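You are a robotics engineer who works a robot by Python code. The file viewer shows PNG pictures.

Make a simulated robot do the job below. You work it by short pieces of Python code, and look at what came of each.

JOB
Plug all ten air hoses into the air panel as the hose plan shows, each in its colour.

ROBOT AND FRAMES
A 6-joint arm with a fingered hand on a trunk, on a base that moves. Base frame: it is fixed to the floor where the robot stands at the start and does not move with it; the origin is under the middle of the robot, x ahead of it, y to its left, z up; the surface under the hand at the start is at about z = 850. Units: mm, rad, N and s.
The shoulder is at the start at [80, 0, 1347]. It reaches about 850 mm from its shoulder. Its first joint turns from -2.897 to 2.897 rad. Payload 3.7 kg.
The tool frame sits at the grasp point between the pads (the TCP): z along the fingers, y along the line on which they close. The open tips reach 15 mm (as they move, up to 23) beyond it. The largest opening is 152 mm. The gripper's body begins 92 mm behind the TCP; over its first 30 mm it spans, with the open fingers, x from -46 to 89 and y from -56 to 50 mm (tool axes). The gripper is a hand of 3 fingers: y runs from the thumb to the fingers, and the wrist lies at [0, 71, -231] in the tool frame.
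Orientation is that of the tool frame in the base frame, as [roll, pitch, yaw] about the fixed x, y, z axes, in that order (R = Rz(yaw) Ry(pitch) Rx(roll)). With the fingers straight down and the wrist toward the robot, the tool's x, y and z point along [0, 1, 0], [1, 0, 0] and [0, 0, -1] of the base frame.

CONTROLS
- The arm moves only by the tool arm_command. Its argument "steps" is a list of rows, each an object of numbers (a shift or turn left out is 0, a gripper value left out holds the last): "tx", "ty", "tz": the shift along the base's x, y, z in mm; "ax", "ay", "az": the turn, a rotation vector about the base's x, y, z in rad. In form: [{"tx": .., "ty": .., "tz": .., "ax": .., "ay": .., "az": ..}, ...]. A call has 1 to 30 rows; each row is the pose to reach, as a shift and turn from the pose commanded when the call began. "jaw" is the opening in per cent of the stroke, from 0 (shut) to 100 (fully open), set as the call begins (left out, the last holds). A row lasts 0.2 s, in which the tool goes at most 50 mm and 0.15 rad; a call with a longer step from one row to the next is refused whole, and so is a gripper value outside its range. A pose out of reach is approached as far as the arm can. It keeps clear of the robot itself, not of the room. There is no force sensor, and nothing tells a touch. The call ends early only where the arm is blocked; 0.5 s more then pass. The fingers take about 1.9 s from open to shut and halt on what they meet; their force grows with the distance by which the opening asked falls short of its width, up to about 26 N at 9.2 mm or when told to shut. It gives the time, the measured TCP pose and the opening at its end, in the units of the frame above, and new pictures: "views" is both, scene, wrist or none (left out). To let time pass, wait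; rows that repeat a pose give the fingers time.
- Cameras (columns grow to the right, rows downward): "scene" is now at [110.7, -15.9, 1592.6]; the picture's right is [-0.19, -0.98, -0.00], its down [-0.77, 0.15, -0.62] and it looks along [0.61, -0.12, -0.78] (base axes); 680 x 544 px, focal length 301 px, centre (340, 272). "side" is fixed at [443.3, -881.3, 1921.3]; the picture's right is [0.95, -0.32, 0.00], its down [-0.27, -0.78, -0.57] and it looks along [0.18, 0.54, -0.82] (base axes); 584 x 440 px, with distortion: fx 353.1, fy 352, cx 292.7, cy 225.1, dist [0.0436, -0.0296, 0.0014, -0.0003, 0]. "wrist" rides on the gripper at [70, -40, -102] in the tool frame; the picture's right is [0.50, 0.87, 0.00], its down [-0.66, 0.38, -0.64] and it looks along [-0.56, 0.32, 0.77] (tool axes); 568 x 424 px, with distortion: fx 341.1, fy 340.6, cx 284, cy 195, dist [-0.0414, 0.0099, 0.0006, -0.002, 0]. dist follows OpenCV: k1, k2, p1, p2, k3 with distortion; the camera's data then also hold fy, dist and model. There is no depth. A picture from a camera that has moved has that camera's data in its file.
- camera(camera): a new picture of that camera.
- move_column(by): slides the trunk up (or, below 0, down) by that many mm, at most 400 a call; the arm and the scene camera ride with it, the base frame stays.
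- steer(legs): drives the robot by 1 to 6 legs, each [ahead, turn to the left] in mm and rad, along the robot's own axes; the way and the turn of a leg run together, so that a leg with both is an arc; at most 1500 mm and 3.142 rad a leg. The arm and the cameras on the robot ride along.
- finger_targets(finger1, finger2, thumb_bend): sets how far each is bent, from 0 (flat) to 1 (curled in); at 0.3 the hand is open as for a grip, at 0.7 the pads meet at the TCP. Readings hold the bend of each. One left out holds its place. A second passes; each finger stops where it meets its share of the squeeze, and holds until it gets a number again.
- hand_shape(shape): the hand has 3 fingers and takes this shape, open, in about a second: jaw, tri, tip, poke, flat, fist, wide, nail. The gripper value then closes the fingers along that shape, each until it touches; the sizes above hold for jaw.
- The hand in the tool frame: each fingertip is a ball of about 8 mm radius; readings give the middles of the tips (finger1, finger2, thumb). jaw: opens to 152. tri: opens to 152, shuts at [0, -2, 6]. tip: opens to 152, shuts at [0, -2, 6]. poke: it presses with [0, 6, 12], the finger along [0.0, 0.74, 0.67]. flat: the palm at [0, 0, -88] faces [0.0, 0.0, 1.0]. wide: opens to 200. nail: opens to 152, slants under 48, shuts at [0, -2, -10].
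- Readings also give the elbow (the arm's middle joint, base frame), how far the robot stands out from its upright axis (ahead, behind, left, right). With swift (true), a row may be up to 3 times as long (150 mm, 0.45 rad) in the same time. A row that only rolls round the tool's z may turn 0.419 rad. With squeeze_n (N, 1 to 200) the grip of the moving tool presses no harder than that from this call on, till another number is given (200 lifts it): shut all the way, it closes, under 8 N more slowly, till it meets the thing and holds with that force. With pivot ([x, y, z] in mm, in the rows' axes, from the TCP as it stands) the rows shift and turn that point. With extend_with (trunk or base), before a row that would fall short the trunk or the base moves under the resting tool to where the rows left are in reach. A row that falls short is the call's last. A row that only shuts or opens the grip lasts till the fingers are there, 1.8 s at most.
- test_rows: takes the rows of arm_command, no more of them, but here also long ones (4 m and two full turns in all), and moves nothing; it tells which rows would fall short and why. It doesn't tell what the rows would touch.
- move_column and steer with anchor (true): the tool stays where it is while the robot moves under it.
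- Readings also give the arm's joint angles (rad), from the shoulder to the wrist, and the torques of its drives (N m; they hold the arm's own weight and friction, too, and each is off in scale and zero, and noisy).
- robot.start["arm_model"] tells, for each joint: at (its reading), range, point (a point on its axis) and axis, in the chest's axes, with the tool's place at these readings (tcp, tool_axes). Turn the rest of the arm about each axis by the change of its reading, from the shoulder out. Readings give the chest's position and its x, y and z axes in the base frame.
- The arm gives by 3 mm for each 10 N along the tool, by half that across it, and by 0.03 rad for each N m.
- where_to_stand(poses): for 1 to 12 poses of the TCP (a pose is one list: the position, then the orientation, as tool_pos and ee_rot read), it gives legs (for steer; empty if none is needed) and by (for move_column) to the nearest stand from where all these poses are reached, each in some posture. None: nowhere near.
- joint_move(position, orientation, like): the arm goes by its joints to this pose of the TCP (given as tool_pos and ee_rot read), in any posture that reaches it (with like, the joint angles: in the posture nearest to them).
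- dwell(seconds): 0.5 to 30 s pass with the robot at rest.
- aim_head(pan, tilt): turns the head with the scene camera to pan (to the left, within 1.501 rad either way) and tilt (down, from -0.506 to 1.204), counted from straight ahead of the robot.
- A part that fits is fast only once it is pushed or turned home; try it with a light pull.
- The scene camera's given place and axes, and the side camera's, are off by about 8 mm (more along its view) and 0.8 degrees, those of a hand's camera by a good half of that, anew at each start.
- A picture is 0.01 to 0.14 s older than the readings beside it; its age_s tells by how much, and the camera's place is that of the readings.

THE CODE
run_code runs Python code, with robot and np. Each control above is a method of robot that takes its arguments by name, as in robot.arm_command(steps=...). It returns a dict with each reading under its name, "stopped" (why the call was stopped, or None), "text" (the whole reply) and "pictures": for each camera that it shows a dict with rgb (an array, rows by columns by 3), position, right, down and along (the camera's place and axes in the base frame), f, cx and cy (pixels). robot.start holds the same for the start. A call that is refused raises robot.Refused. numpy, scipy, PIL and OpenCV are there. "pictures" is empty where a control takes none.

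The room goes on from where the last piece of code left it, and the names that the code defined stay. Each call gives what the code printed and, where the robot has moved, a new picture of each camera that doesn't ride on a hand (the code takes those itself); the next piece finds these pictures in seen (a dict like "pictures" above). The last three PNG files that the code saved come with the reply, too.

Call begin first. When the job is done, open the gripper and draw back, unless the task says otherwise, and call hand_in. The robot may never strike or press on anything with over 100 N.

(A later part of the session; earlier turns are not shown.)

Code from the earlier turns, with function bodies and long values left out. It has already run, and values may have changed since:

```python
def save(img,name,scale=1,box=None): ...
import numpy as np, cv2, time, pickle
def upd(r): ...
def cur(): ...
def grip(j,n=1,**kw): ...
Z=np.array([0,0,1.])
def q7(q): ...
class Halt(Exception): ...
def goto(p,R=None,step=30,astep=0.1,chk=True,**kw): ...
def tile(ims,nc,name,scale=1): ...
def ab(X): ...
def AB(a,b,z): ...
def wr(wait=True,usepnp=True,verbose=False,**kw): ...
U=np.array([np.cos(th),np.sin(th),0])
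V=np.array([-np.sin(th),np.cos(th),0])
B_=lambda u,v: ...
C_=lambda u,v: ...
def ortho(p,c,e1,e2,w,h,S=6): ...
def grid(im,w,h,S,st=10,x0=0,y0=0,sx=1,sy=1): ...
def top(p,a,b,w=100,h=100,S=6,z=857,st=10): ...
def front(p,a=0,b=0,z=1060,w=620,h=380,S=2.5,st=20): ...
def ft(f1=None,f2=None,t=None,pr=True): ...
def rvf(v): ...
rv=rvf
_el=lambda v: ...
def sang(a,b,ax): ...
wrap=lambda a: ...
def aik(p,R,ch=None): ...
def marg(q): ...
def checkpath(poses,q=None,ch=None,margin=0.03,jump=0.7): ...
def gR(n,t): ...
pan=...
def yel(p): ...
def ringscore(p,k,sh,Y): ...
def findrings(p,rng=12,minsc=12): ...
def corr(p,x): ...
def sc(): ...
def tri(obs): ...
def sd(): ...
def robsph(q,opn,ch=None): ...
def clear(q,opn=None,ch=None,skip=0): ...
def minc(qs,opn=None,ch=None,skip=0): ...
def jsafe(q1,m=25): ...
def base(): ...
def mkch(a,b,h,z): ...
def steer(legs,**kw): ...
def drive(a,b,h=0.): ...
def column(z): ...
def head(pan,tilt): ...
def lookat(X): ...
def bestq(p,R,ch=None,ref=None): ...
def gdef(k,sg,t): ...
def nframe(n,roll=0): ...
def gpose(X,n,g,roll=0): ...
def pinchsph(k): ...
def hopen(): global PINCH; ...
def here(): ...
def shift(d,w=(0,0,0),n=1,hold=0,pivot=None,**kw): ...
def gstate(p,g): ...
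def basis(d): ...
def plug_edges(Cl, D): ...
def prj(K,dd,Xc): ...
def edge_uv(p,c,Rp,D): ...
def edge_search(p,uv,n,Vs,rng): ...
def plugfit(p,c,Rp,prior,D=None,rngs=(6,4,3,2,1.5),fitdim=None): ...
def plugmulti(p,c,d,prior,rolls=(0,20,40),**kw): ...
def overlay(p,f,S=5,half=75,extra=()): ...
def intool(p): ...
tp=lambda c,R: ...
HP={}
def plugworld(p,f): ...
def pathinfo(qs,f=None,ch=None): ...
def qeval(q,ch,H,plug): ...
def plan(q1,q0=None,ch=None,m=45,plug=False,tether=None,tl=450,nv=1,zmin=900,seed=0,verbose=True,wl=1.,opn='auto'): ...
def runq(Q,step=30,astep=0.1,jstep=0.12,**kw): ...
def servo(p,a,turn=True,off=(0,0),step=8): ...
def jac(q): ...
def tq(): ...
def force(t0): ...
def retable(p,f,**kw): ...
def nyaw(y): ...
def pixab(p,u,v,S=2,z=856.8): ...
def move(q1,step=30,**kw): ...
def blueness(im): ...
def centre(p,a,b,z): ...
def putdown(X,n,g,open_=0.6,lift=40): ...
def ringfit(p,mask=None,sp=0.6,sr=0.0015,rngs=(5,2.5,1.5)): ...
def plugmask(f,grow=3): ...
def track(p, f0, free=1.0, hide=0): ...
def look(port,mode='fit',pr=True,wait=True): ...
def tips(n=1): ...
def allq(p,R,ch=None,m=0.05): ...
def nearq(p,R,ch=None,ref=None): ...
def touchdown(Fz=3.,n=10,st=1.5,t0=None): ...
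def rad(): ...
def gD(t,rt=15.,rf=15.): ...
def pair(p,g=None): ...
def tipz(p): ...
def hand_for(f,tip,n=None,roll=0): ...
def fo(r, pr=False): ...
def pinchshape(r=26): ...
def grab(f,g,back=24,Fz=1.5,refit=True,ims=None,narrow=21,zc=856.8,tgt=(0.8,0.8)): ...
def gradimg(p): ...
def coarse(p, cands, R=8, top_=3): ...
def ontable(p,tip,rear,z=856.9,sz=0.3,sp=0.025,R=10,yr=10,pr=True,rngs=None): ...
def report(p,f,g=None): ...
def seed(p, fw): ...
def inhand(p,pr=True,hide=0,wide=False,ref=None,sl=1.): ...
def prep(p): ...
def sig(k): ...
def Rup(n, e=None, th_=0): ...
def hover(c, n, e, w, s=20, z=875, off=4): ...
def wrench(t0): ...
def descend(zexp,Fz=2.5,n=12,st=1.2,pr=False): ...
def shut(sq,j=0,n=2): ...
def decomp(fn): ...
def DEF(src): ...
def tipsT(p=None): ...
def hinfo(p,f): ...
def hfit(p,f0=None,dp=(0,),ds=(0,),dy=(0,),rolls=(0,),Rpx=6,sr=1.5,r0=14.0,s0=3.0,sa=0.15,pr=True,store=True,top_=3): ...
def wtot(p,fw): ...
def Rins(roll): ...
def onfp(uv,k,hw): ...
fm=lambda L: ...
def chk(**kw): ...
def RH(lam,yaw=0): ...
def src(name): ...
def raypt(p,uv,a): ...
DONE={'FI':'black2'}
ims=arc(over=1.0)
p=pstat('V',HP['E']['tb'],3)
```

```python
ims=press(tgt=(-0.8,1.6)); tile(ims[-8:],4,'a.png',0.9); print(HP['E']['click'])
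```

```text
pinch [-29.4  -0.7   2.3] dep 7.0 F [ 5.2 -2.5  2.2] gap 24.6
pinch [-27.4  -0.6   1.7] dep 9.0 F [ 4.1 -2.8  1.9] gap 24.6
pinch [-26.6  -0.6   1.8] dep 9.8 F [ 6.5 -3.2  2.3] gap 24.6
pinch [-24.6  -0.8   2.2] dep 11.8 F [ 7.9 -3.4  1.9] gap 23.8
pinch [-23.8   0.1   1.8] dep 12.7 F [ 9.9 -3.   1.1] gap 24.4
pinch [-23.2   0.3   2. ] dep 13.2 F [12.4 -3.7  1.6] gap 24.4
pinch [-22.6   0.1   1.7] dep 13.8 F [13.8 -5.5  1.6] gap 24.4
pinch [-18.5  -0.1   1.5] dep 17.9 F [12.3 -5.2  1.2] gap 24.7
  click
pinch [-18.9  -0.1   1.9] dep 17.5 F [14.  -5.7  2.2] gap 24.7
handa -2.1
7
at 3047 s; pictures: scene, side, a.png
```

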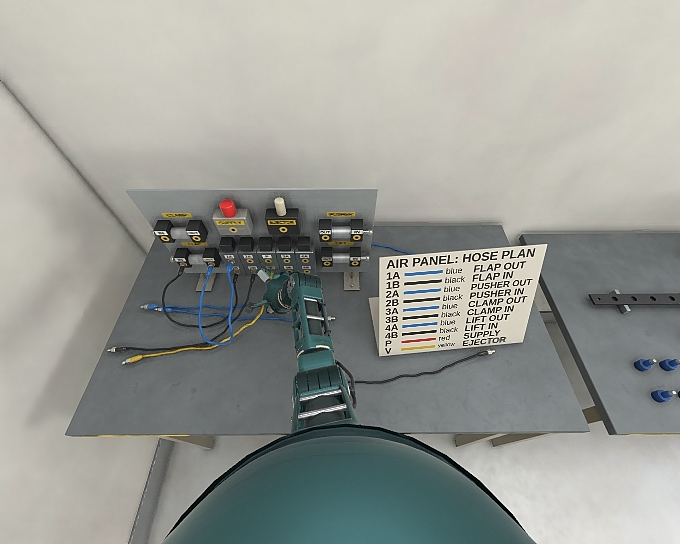

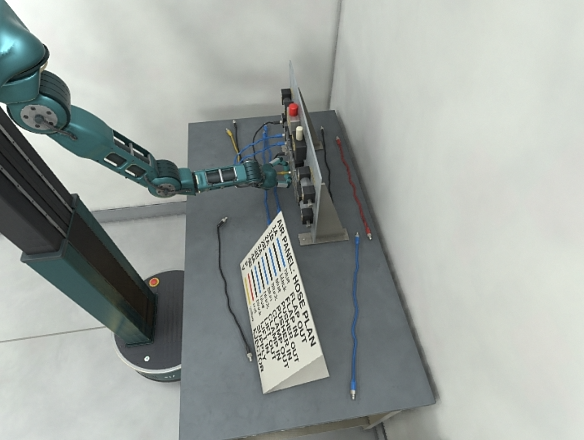

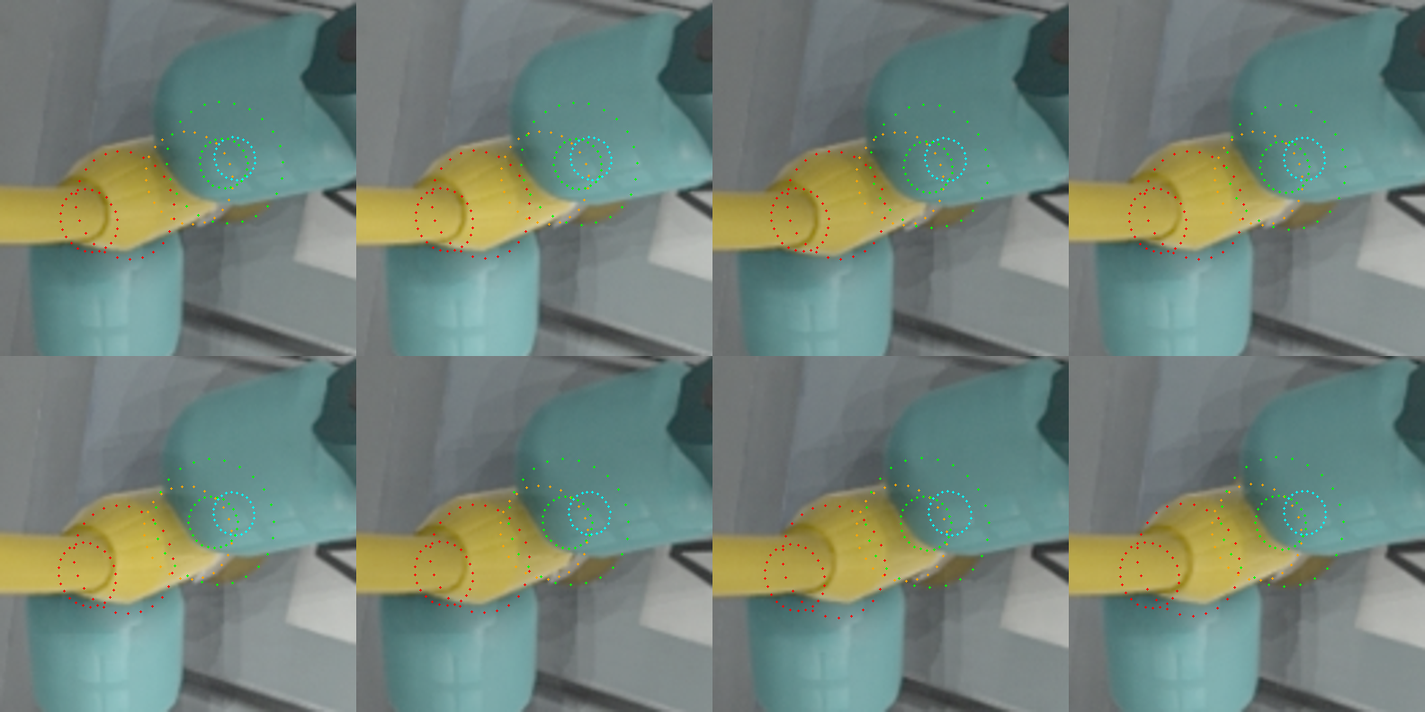

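```python
DEF('''
def pulltest(Fp=4.0,n=7):
    E=HP['E']; port=E['port']
    for i in range(4):
        F=force(E['tb'])
        if F[0]<3: break
        shift(-(F[0]-1.0)*0.62*U-0.3*F[1]*V-0.3*F[2]*Z,n=3,hold=2)
    p0=pstat(port,E['tb'],3); held=False
    for i in range(n):
        shift(-1.6*U,hold=2); p=pstat(port,E['tb'],3)
        if p['Fw'][0]<-Fp: held=True; break
        if p0['e'][0]-p['e'][0]>4.5: break
    print('held',held,'moved %.1f'%(p0['e'][0]-p['e'][0]))
    if held: shift(-p['Fw'][0]*0.62*U,n=2,hold=2)
    return held,p
''')
held,p=pulltest()
if held:
    p,fs=letgo(); save(seatview(p,['V']),'a.png',1); save(p['rgb'],'b.png',1.2)
```

```text
pinch [-19.2  -0.4   1.4] dep 17.2 F [2.3 0.4 0. ] gap 23.8
pinch [-19.4  -0.4   1.8] dep 17.0 F [-0.4  0.5 -1.9] gap 25.3
pinch [-21.1  -0.6   1.3] dep 15.3 F [-1.9  1.1 -1. ] gap 24.7
pinch [-21.7   0.    1. ] dep 14.7 F [-2.1  2.1 -1.3] gap 26.1
pinch [-23.2  -0.2   0.7] dep 13.2 F [-2.4  0.8 -1.1] gap 26.1
pinch [-24.3   0.1   0.3] dep 12.1 F [-2.4  1.7 -1.3] gap 26.1
held False moved 5.1
at 3057 s; pictures: scene, side
```

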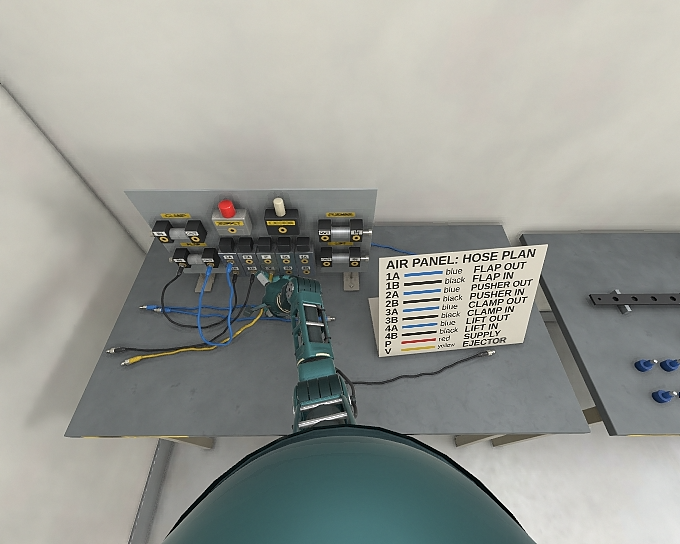

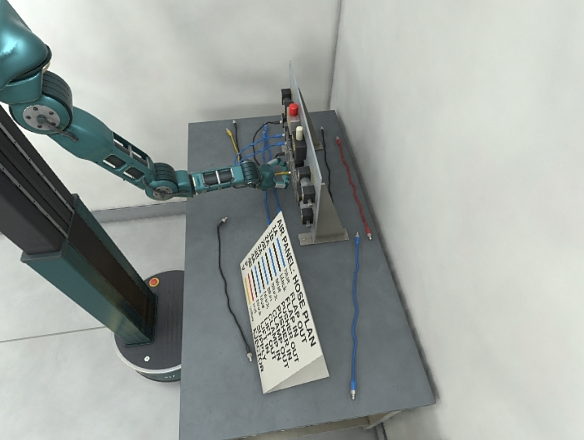

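```python
p=wr(usepnp=False); ringfit(p,plugmask(HP['f']))
tile([seatview(p,['V']),seatview(p,['V'],dep=9)],2,'a.png',1.3); save(p['rgb'],'b.png',1.2)
```

```text
Traceback (most recent call last):
  File "code417", line 2, in <module>
    tile([seatview(p,['V']),seatview(p,['V'],dep=9)],2,'a.png',1.3); save(p['rgb'],'b.png',1.2)
    ~~~~^^^^^^^^^^^^^^^^^^^^^^^^^^^^^^^^^^^^^^^^^^^^^^^^^^^^^^^^^^^
  File "code12", line 5, in tile
    for k,i in enumerate(ims): T[k//nc*h:k//nc*h+i.shape[0],k%nc*w:k%nc*w+i.shape[1]]=i
                               ~^^^^^^^^^^^^^^^^^^^^^^^^^^^^^^^^^^^^^^^^^^^^^^^^^^^^^
ValueError: could not broadcast input array from shape (450,450,3) into shape (1,450,3)
at 3057 s; pictures: scene, side
```

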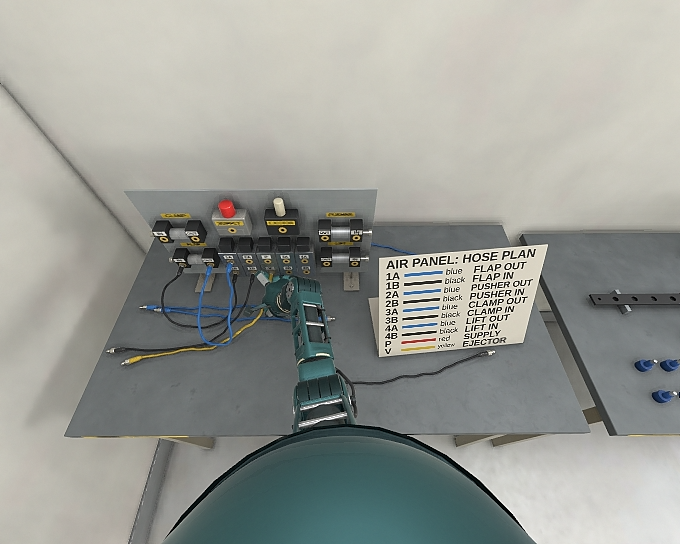

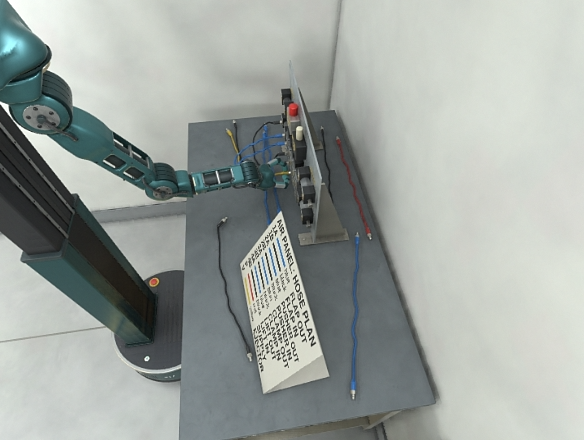

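```python
tile(seatview(p,['V'])+seatview(p,['V'],dep=9),2,'a.png',1.3); save(p['rgb'],'b.png',1.2)
```

```text
at 3057 s; pictures: a.png, b.png
```

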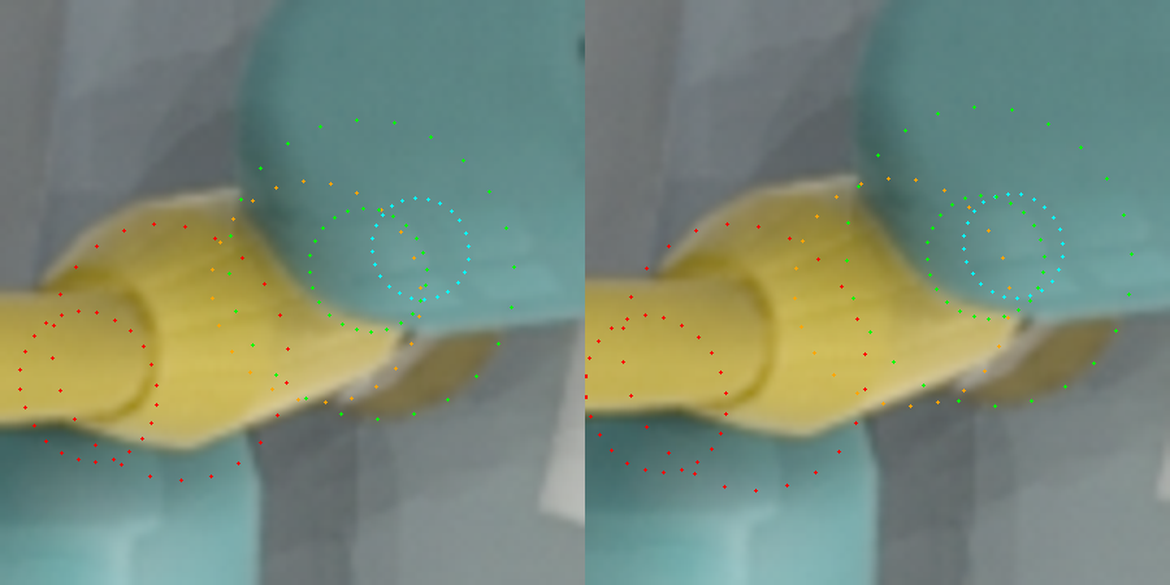

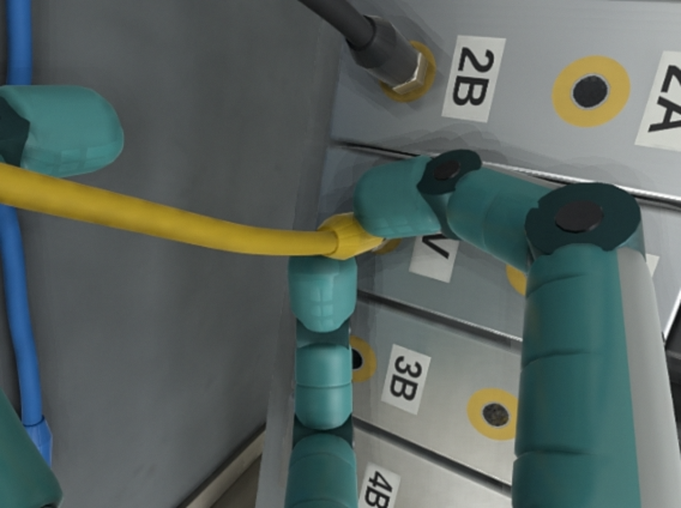

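```python
p,fs=letgo(); ims=seatview(p,['V','2B'])
goto(AB(-75,-45,1000),rv(U*np.radians(20))@RH(62,20),step=12)
p=wr(usepnp=False); ringfit(p,None); ims+=seatview(p,['V','2B']); tile(ims,4,'a.png',0.9); save(p['rgb'],'b.png',1.2)
```

```text
V depth 8.8 yaw -2.1 pitch -1.5 score 0.62 n 62
at 3062 s; pictures: scene, side, a.png, b.png
```

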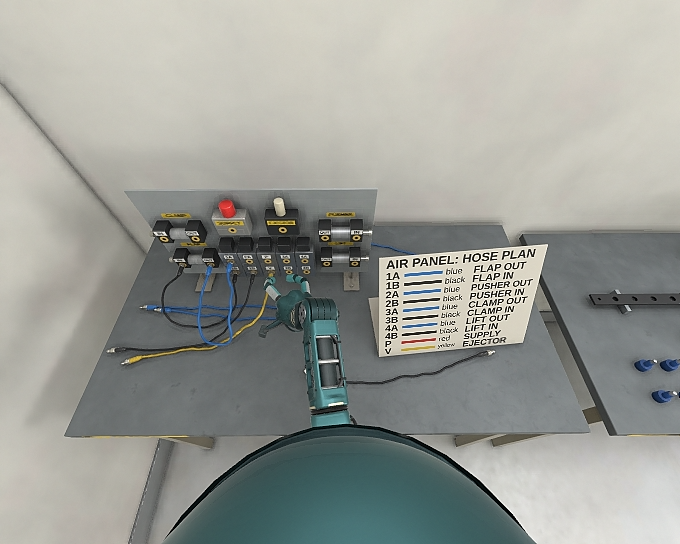

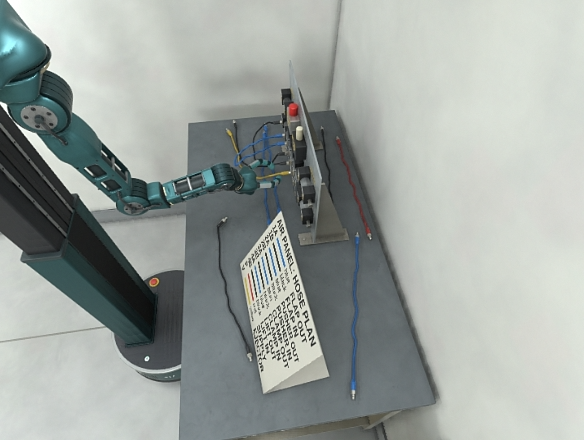

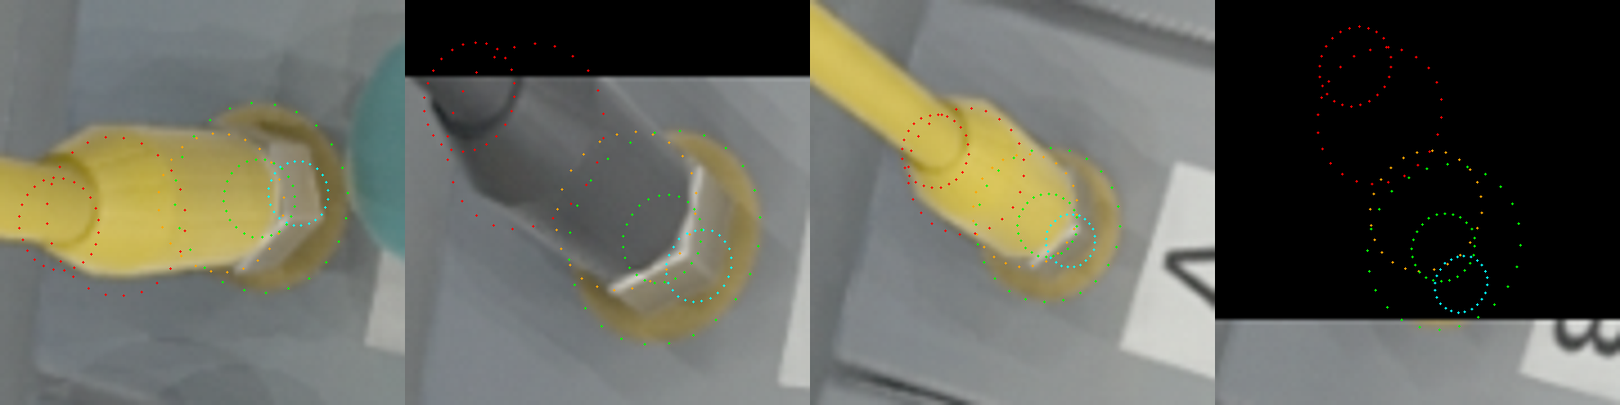

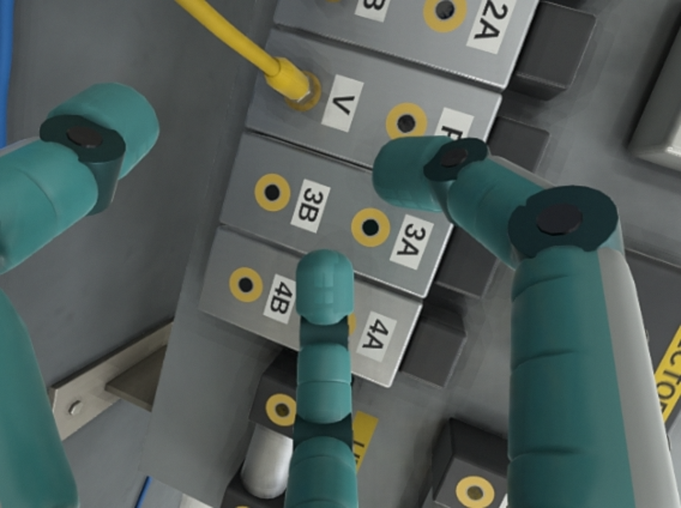

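```python
DONE['V']=1
goto(AB(-150,-80,1030),RH(60,10),step=20); shape('nail',24)
park(b=-430,a=-380)
survey(b=-100,w=1100,a=-190,h=480,S=1.4)
nomclr('3B',list(DONE),rolls=(12,25,32,40))
```

```text
plan ok True min clr 63 len 372 zmax 1055 
3B ['12: -1(V f0.1)/12', '25: 2(V f0.1)/20', '32: 5(V f0.1)/23', '40: 8(V f0.0)/25']
at 3071 s; pictures: scene, side, s.png
```

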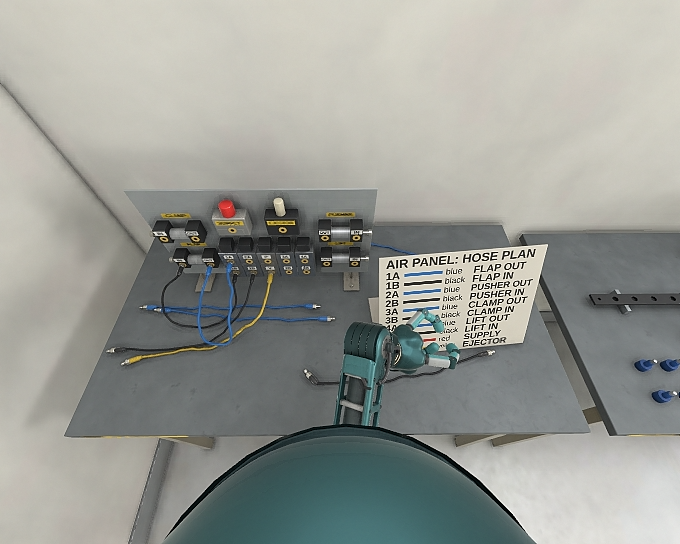

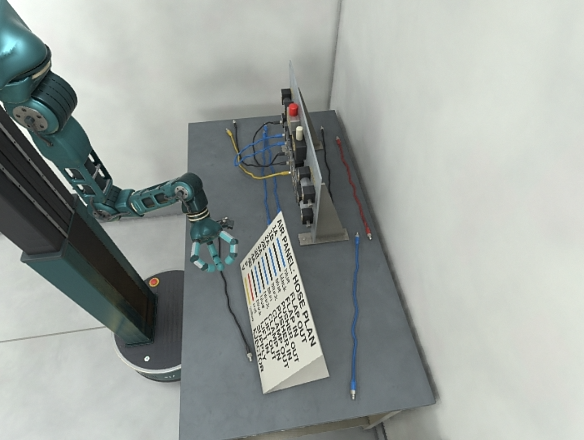

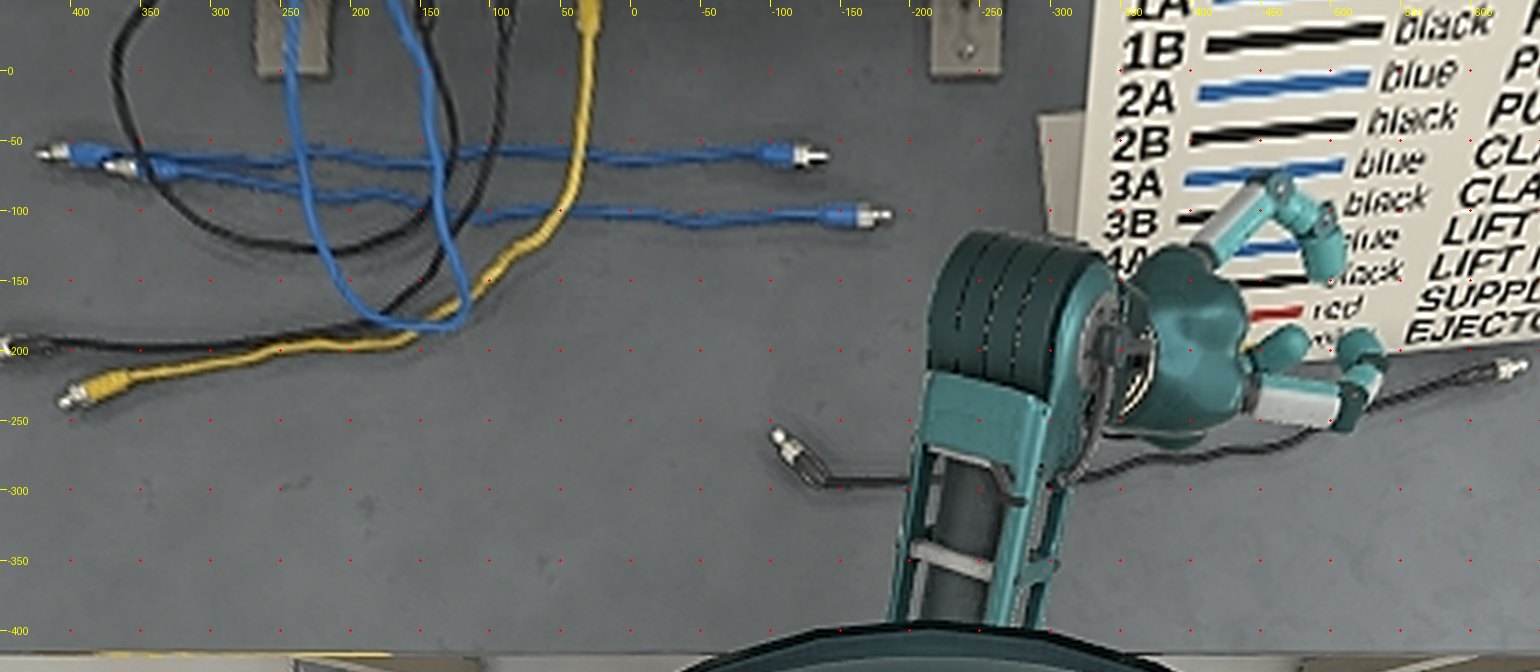

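```python
tip=(-255,-101); rear=(-294,-138)
pickopts(tip,rear)
D=list(DONE)
nomclr('3B',D+['2A'],rolls=(25,32,40)); nomclr('3B',D+['2A','P'],rolls=(25,32,40))
nomclr('4B',D+['2A','P','3B'],rolls=(25,32,40)); nomclr('4B',D+['2A','P','3B','3A'],rolls=(25,32,40,50))
nomclr('2A',D+['3B'],rolls=(25,32,40,48)); nomclr('3A',D+['3B','2A'],rolls=(25,32,40,48)); nomclr('P',D+['3B','2A','3A'],rolls=(-40,-20,0,25,40))
```

```text
A plug yaw 43 single finger at yaw -47 here -1.00 stand [-640. -203. 1466.] margin -1.00
B plug yaw 43 single finger at yaw 133 here -1.00 stand [-750. -203. 1470.] margin 0.15
3B ['25: 2(V f0.1)/20', '32: 5(V f0.1)/23', '40: 8(V f0.0)/25']
3B ['25: 1(P f0.2)/5', '32: 3(P f0.2)/12', '40: 7(P f0.2)/20']
4B ['25: 2(3B f0.1)/20', '32: 5(3B f0.1)/23', '40: 8(3B f0.0)/25']
4B ['25: 1(3A f0.2)/5', '32: 3(3A f0.2)/12', '40: 7(3A f0.2)/20', '50: 9(3B f0.0)/27']
2A ['25: 2(1A f0.1)/2', '32: 5(1A f0.1)/7', '40: 8(1A f0.0)/10', '48: 7(1B f2.0)/5']
3A ['25: 13(3B f1.0)/2', '32: 13(3B f1.0)/7', '40: 12(V f2.0)/10', '48: 7(V f2.0)/5']
P ['-40: -7(2A f0.2)/-10', '-20: -16(2A f0.2)/-7', '0: -6(2A f0.1)/1', '25: -18(3A f1.2)/-8', '40: -14(3A f1.2)/-13']
at 3071 s; pictures: none, as the robot has not moved
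```

```python
gostand(-750,-203,1468)
p,fw=gohover(tip,rear,'B'); save(top(p,-270,-120,200,160,4,z=857,st=20),'a.png',1)
if fw['score']>0.45:
    p,f=pickto(fw,s=26.5); save(p['rgb'],'b.png',1.2)
```

```text
plan ok True min clr 42 len 373 zmax 1058 
table plug c [-267.9 -113.4  856.8] yaw 43.3 pitch 2.4 score 0.74 n 62 [0.89, 0.9, 0.68, 0.26]
touch at cmd z 848.5 [ 1.   0.8 -6.5]
second touch 848.5 [ 0.4 -2.4 -6.5]
tcp z 852.6
opening 16.2 [[14.1, 8.3, -9.9], [-11.1, 7.5, -9.6], [-0.7, -15.8, -11.8]]
opening 10.8 [[12.3, 7.7, -8.9], [-11.2, 6.8, -9.9], [-0.3, -11.2, -12.9]]
opening 8.6 [[12.3, 7.7, -8.9], [-11.7, 6.1, -8.4], [-0.3, -9.9, -13.2]]
hand: pivot -10.8 side 4.6 s 24.4 out 7.2 offw 3.8 | tips s [24.  15.5 33.6] r [11.7 12.9 15. ] score 0.27 n 49 [0.28, 0.41, 0.03, 0.14]
pinch s 19.8
touch at cmd z 851.5 [ 0.5  0.8 -2.6]
opening 12.3 [[14.1, 8.8, -9.3], [-12.4, 7.4, -9.0], [-0.1, -12.7, -11.5]]
opening 10.7 [[12.9, 6.5, -8.8], [-11.2, 6.4, -10.3], [0.2, -10.6, -14.4]]
opening 7.6 [[11.8, 6.8, -8.3], [-10.6, 6.9, -9.1], [0.0, -9.1, -12.0]]
hand: pivot 3.4 side 12.3 s 32.0 out -0.2 offw 5.5 | tips s [30.3 23.5 42.1] r [ 7.  14.5  9.4] score 0.56 n 50 [0.53, 0.43, 0.82, 0.34]
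pinch s 26.9
touch at cmd z 848.5 [ 0.8  2.2 -6.9]
opening 18.2 [[13.8, 8.2, -10.1], [-10.9, 6.5, -10.7], [0.3, -21.4, -10.4]]
opening 11.3 [[13.1, 6.7, -8.5], [-10.1, 5.8, -9.4], [-0.1, -14.7, -12.3]]
opening 10.2 [[11.4, 7.2, -8.6], [-10.1, 5.8, -9.4], [-0.1, -15.0, -12.1]]
hand: pivot 0.3 side 13.2 s 26.9 out -1.0 offw 5.0 | tips s [22.6 17.7 40.5] r [ 8.  13.4  9.8] score 0.53 n 47 [0.53, 0.53, 0.55, 0.52]
at 3131 s; pictures: scene, side, a.png, b.png
```

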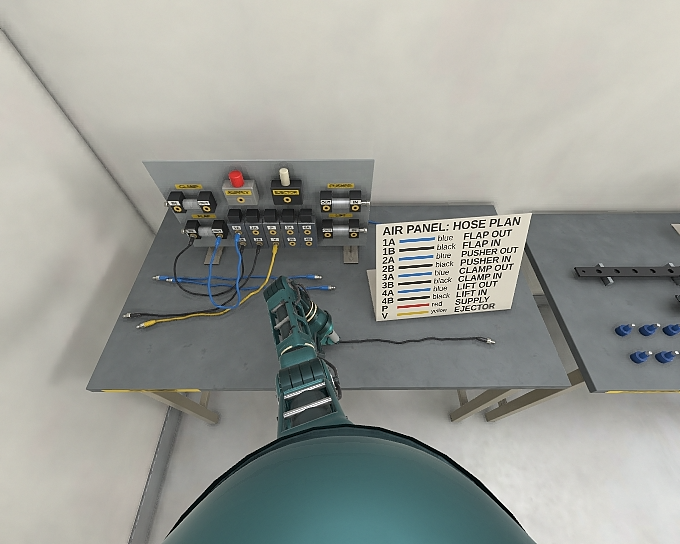

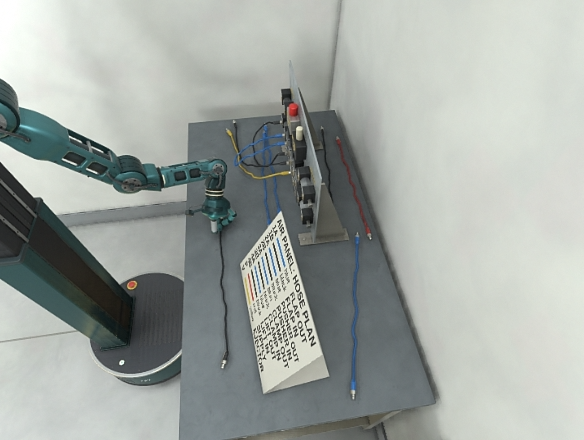

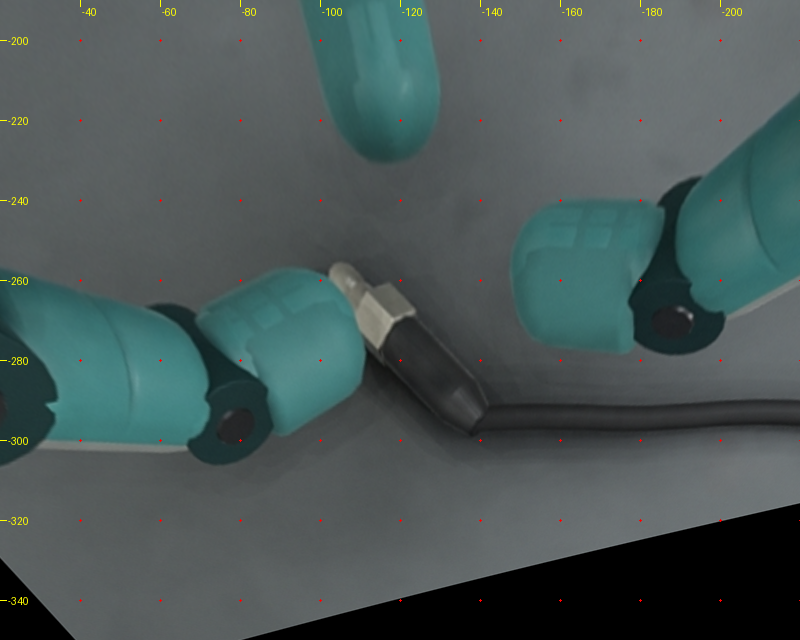

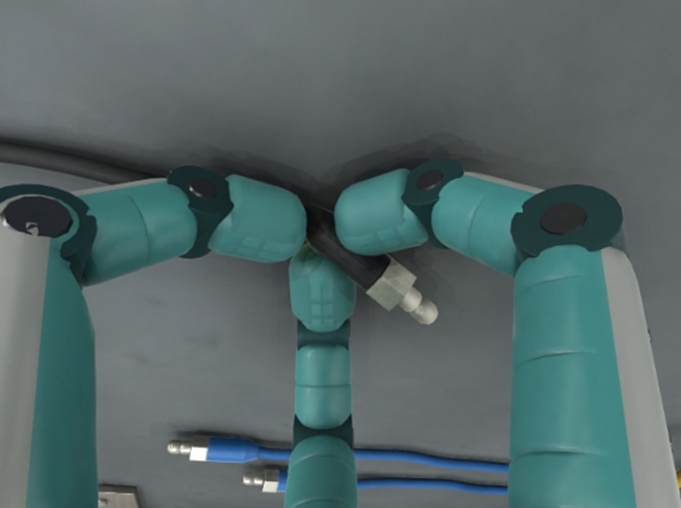

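```python
shift((0,0,8),n=2,hold=1)
P,R=cur(); R1=rv(Z*np.radians(25))@R
q=bestq(P+45*V+15*U,R1); print(None if q is None else qm(q))
goto(P+45*V+15*U,R1,step=8,astep=0.05,hold=1)
p,f=hchk(); save(p['rgb'],'b.png',1.2)
T=tipsT(p); print(np.mean([(f['c']-T[k])@f['d'] for k in (0,1)]))
```

```text
0.29932628548470586
hand: pivot 0.4 side 13.8 s 27.2 out -0.8 offw 4.9 | tips s [22.7 18.1 40.9] r [ 8.  13.4  9.6] score 0.57 n 47 [0.54, 0.56, 0.61, 0.78]
20.41083959284793
at 3134 s; pictures: scene, side, b.png
```

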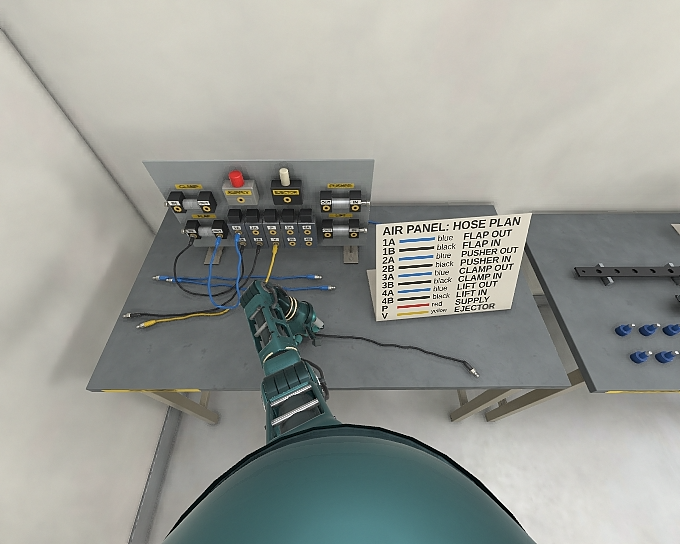

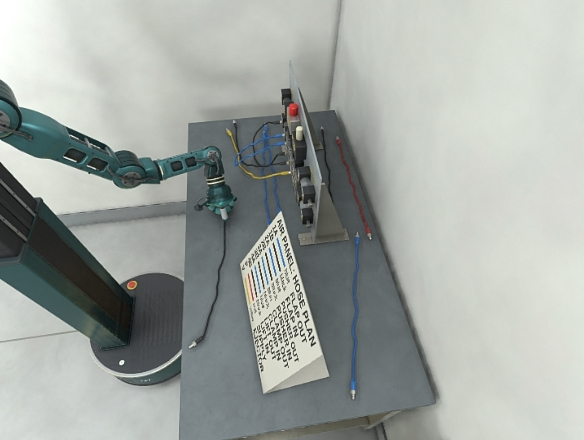

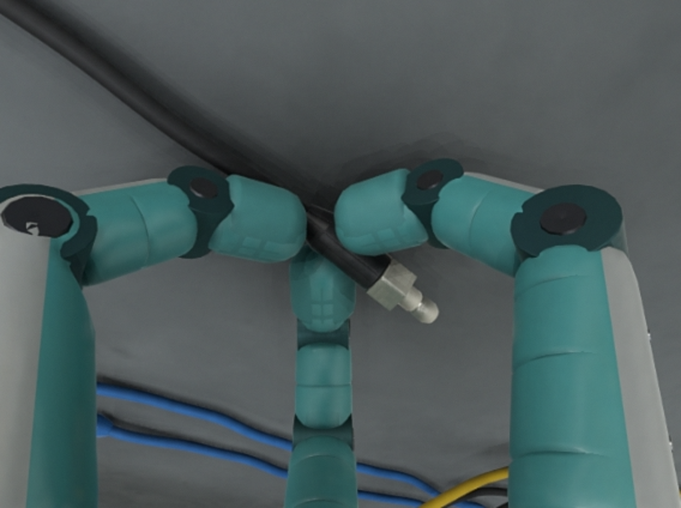

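```python
P,R=cur(); R1=rv(Z*np.radians(-10))@R; X=P+65*V+25*U-8*Z
q=bestq(X,R1); print(None if q is None else qm(q), ab(X))
goto(X,R1,step=8,astep=0.05,hold=1)
p,f=hchk()
save(sc()['rgb'],'a.png',1.2)
p,f=regrip(2.5); save(p['rgb'],'b.png',1.2)
T=tipsT(p); print(np.mean([(f['c']-T[k])@f['d'] for k in (0,1)]))
```

```text
None [-243.844  -22.632  856.9  ]
unreachable at 6 of 9 [-0.51   0.755  0.335 -0.614 -1.483 -0.912]
Traceback (most recent call last):
  File "code424", line 3, in <module>
    goto(X,R1,step=8,astep=0.05,hold=1)
    ~~~~^^^^^^^^^^^^^^^^^^^^^^^^^^^^^^^
Halt
at 3134 s; pictures: none, as the robot has not moved
```

```python
toa(-715,False)
P,R=cur(); R1=rv(Z*np.radians(-5))@R; X=P+55*V-10*U-8*Z
print([None if (q:=bestq(X+dz*Z,R1)) is None else qm(q) for dz in (-10,0,15)], ab(X))
goto(X,R1,step=8,astep=0.05,hold=1)
p,f=hchk()
save(sc()['rgb'],'a.png',1.2)
p,f=regrip(2.5); save(p['rgb'],'b.png',1.2)
T=tipsT(p); print(np.mean([(f['c']-T[k])@f['d'] for k in (0,1)]))
```

```text
[np.float64(0.05840325661528797), np.float64(0.12878902191563588), np.float64(0.2067885410500318)] [-242.422  -34.23   855.5  ]
hand: pivot -22.9 side 25.3 s 29.8 out 7.7 offw 0.7 | tips s [23.5 23.5 42.5] r [12.6 10.7 14.7] score 0.82 n 48 [0.8, 0.82, 0.9, 0.7]
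touch at cmd z 851.5 [ 0.3  0.5 -3.8]
opening 15.4 [[13.5, 7.6, -10.0], [-12.2, 7.3, -10.1], [-0.5, -15.7, -11.3]]
opening 12.8 [[13.5, 7.6, -10.0], [-11.2, 6.9, -10.1], [0.2, -14.9, -10.3]]
opening 10.3 [[12.1, 7.7, -10.5], [-11.1, 6.2, -10.0], [-0.5, -14.1, -10.7]]
hand: pivot -25.8 side 23.0 s 27.9 out 6.9 offw 1.8 | tips s [21.7 21.5 40.6] r [12.7 12.  13.3] score 0.82 n 47 [0.85, 0.76, 0.91, 0.82]
21.591011110535973
at 3154 s; pictures: scene, side, a.png, b.png
```

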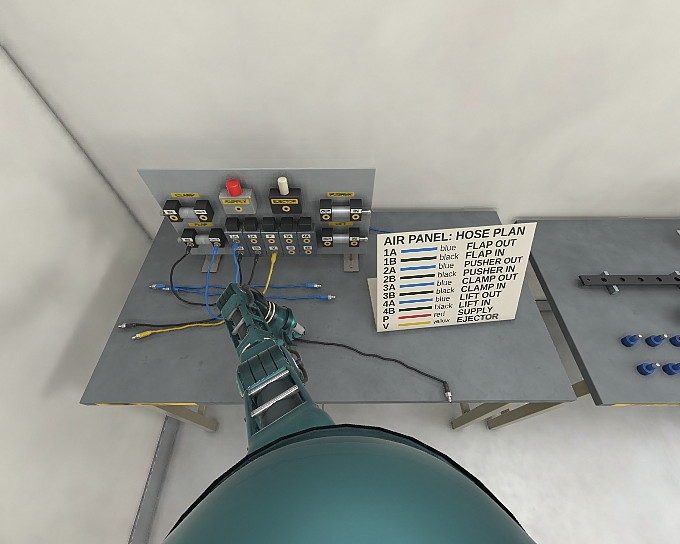

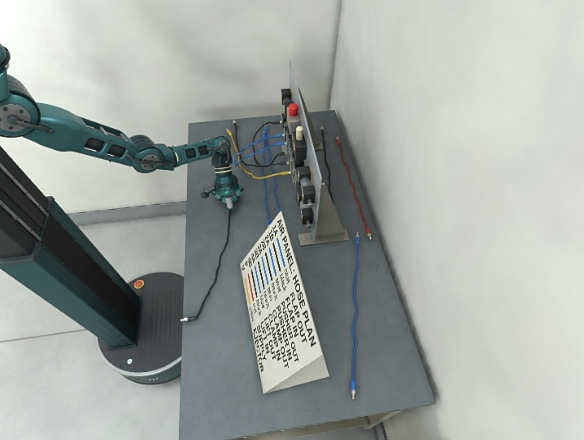

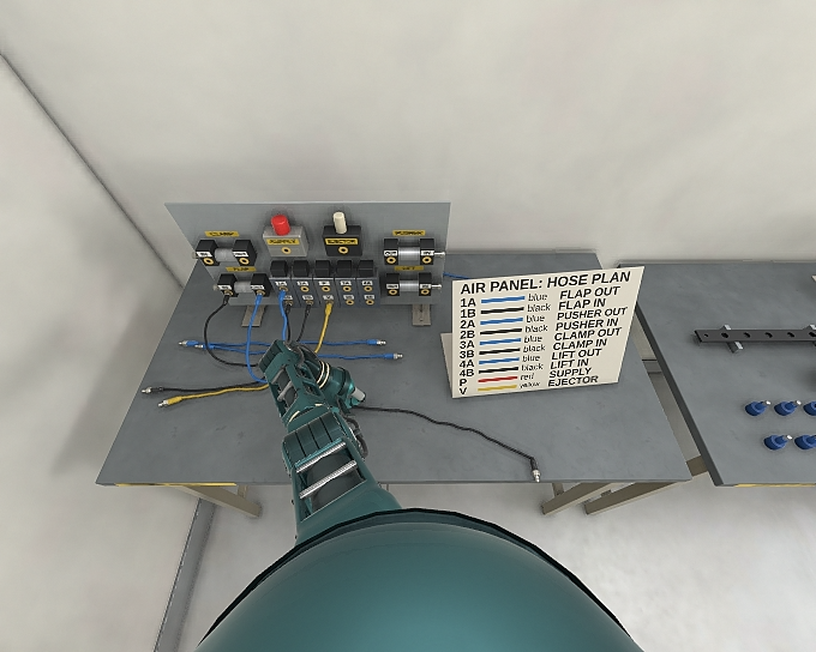

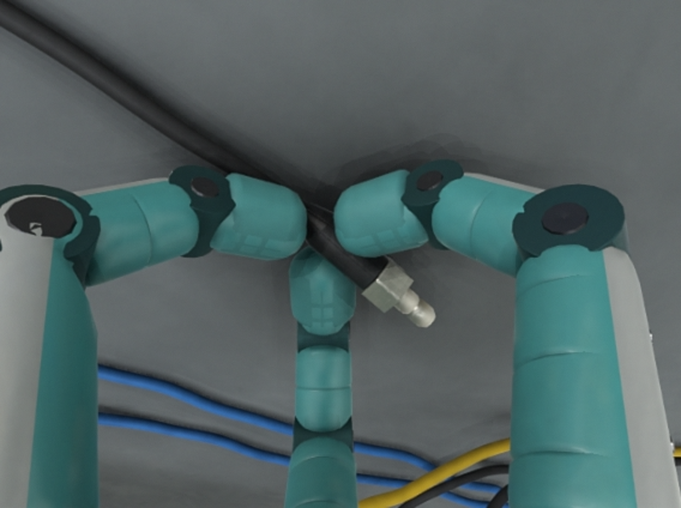

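```python
p=wr(usepnp=False); f=HP['f']; cw=p['tp']+p['tR']@f['c']; dw=p['tR']@f['d']; print(ab(cw),pan(dw) if False else (dw@U,dw@V,dw[2]))
shift((0,0,-6),n=2,hold=2); grip(24); upd(robot.dwell(seconds=1.0)); shift((0,0,32),n=4,hold=1)
p=wr(usepnp=False); c=ab(cw); save(top(p,c[0],c[1]-20,200,160,4,z=857,st=20),'a.png',1)
```

```text
[-243.661   -8.003  873.31 ] (np.float64(0.02208839112332025), np.float64(0.9172278289837114), np.float64(0.39775018883139523))
at 3160 s; pictures: scene, side, a.png
```

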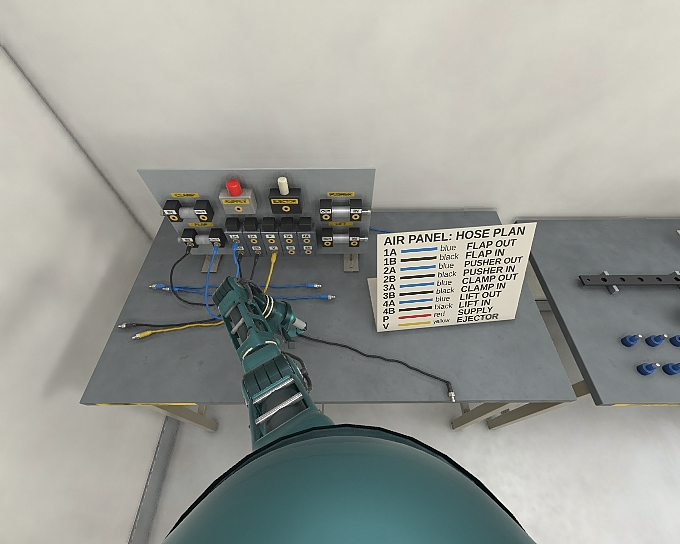

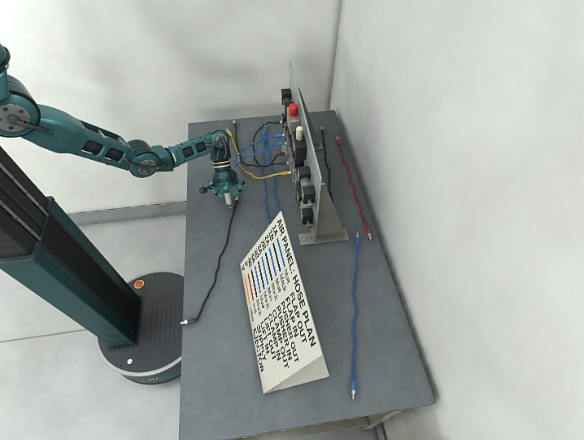

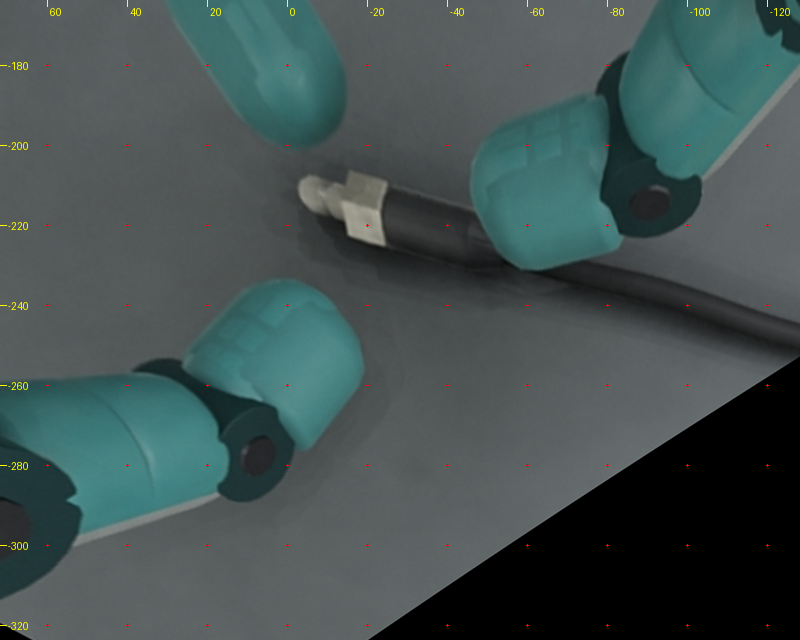

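```python
tip=(-211,-3); rear=(-226,-54)
pickopts(tip,rear)
ps=pickposes(tip,rear,'B')
for a0 in (-715,-690,-660,-630):
    print(a0,[round(float(standscore(ps,mkch(a0,-203,0,z0))),2) for z0 in (1467,1440,1400)])
```

```text
A plug yaw 74 single finger at yaw -16 here -1.00 stand [-715. -202. 1466.] margin -1.00
B plug yaw 74 single finger at yaw 164 here -1.00 stand [-715. -202. 1420.] margin 0.24
-715 [-1.0, 0.16, 0.18]
-690 [0.15, 0.24, 0.12]
-660 [0.26, 0.17, 0.05]
-630 [0.19, 0.11, -1.0]
at 3160 s; pictures: none, as the robot has not moved
```

```python
shift((0,0,20),n=2); toa(-668,True)
p,fw=gohover(tip,rear,'B'); save(top(p,-220,-30,200,160,4,z=857,st=20),'a.png',1)
if fw['score']>0.45:
    p,f=pickto(fw,s=26.5); save(p['rgb'],'b.png',1.2)
```

```text
plan ok True min clr 40 len 58 zmax 925 
table plug c [-215.8  -17.5  856.7] yaw 74.3 pitch 2.6 score 0.68 n 58 [0.95, 0.57, 0.69, 0.31]
touch at cmd z 846.1 [ 1.   0.6 -4.8]
tcp z 848.7
opening 16.3 [[15.4, 9.1, -9.1], [-13.4, 8.4, -9.9], [0.3, -14.9, -9.7]]
opening 11.5 [[15.6, 9.1, -8.6], [-10.3, 5.6, -11.8], [-0.2, -11.7, -11.5]]
opening 8.8 [[15.6, 9.1, -8.6], [-7.8, 5.2, -11.0], [0.5, -9.4, -12.5]]
hand: pivot -3.6 side 6.2 s 28.0 out 3.1 offw 2.8 | tips s [26.5 20.5 37.1] r [12.  11.4 10.8] score 0.80 n 46 [0.81, 0.77, 0.85, 0.9]
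pinch s 23.5
at 3178 s; pictures: scene, side, a.png, b.png
```

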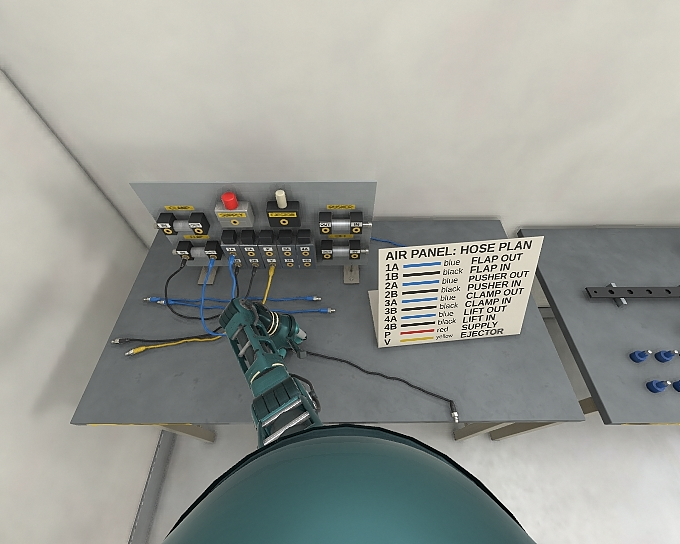

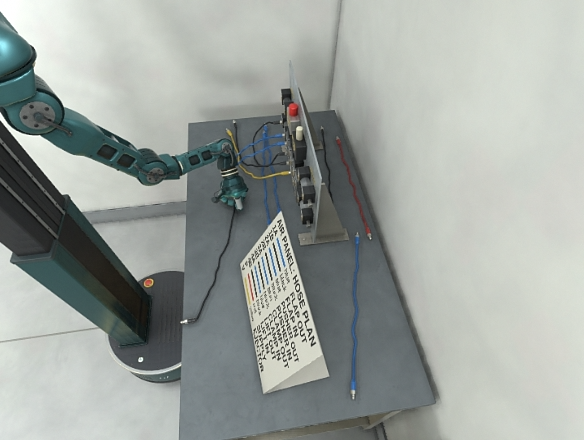

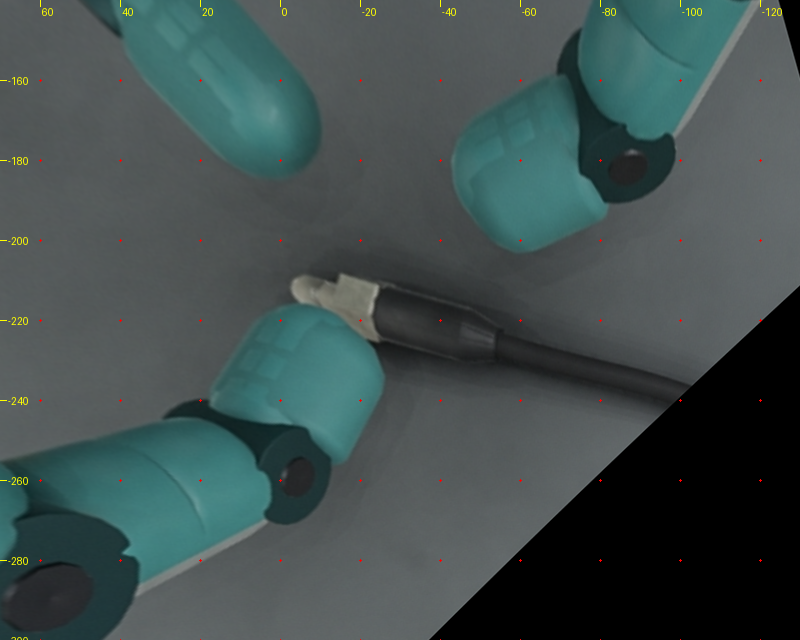

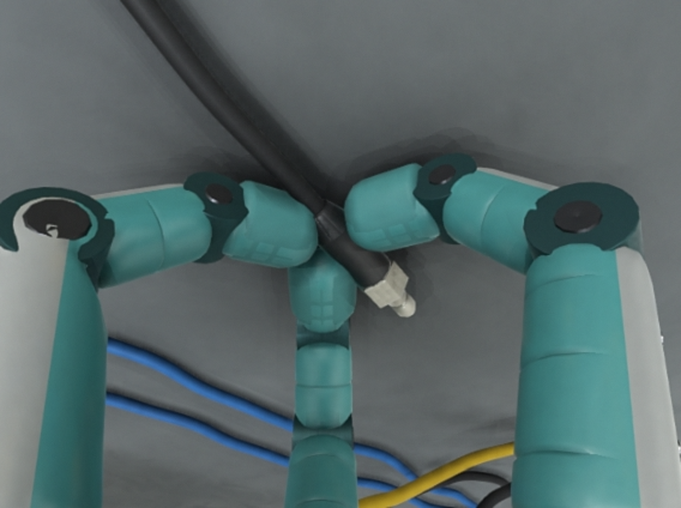

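```python
shift((0,0,25),n=3)
try:
    jcarry(AB(-140,-50,955),rv(Z*np.radians(35))@RH(30,0),zmin=880,go=False)
except Halt: pass
try:
    jcarry(AB(-120,-60,965),RH(48,0),zmin=880,go=False)
except Halt: pass
print(ab(cur()[0]))
for a0 in (-668,-640):
  ch=mkch(a0,-202,0,1466); print([None if (q:=bestq(AB(-25+da,-52,960),rv(U*np.radians(32))@RH(lam,0),ch)) is None else round(float(qm(q)),2) for lam,da in ((42,-15),(52,0),(52,-60))])
```

```text
goal unreachable
track [(-218, -42, 878), (-188, -24, 887), (-160, -18, 904), (-137, -24, 925), (-123, -39, 947), (-120, -60, 964)] clr 16 table qm 0.29 self 186
[-217.596  -43.606  880.1  ]
[0.4, 0.42, 0.57]
[0.45, 0.51, 0.48]
at 3179 s; pictures: scene, side
```

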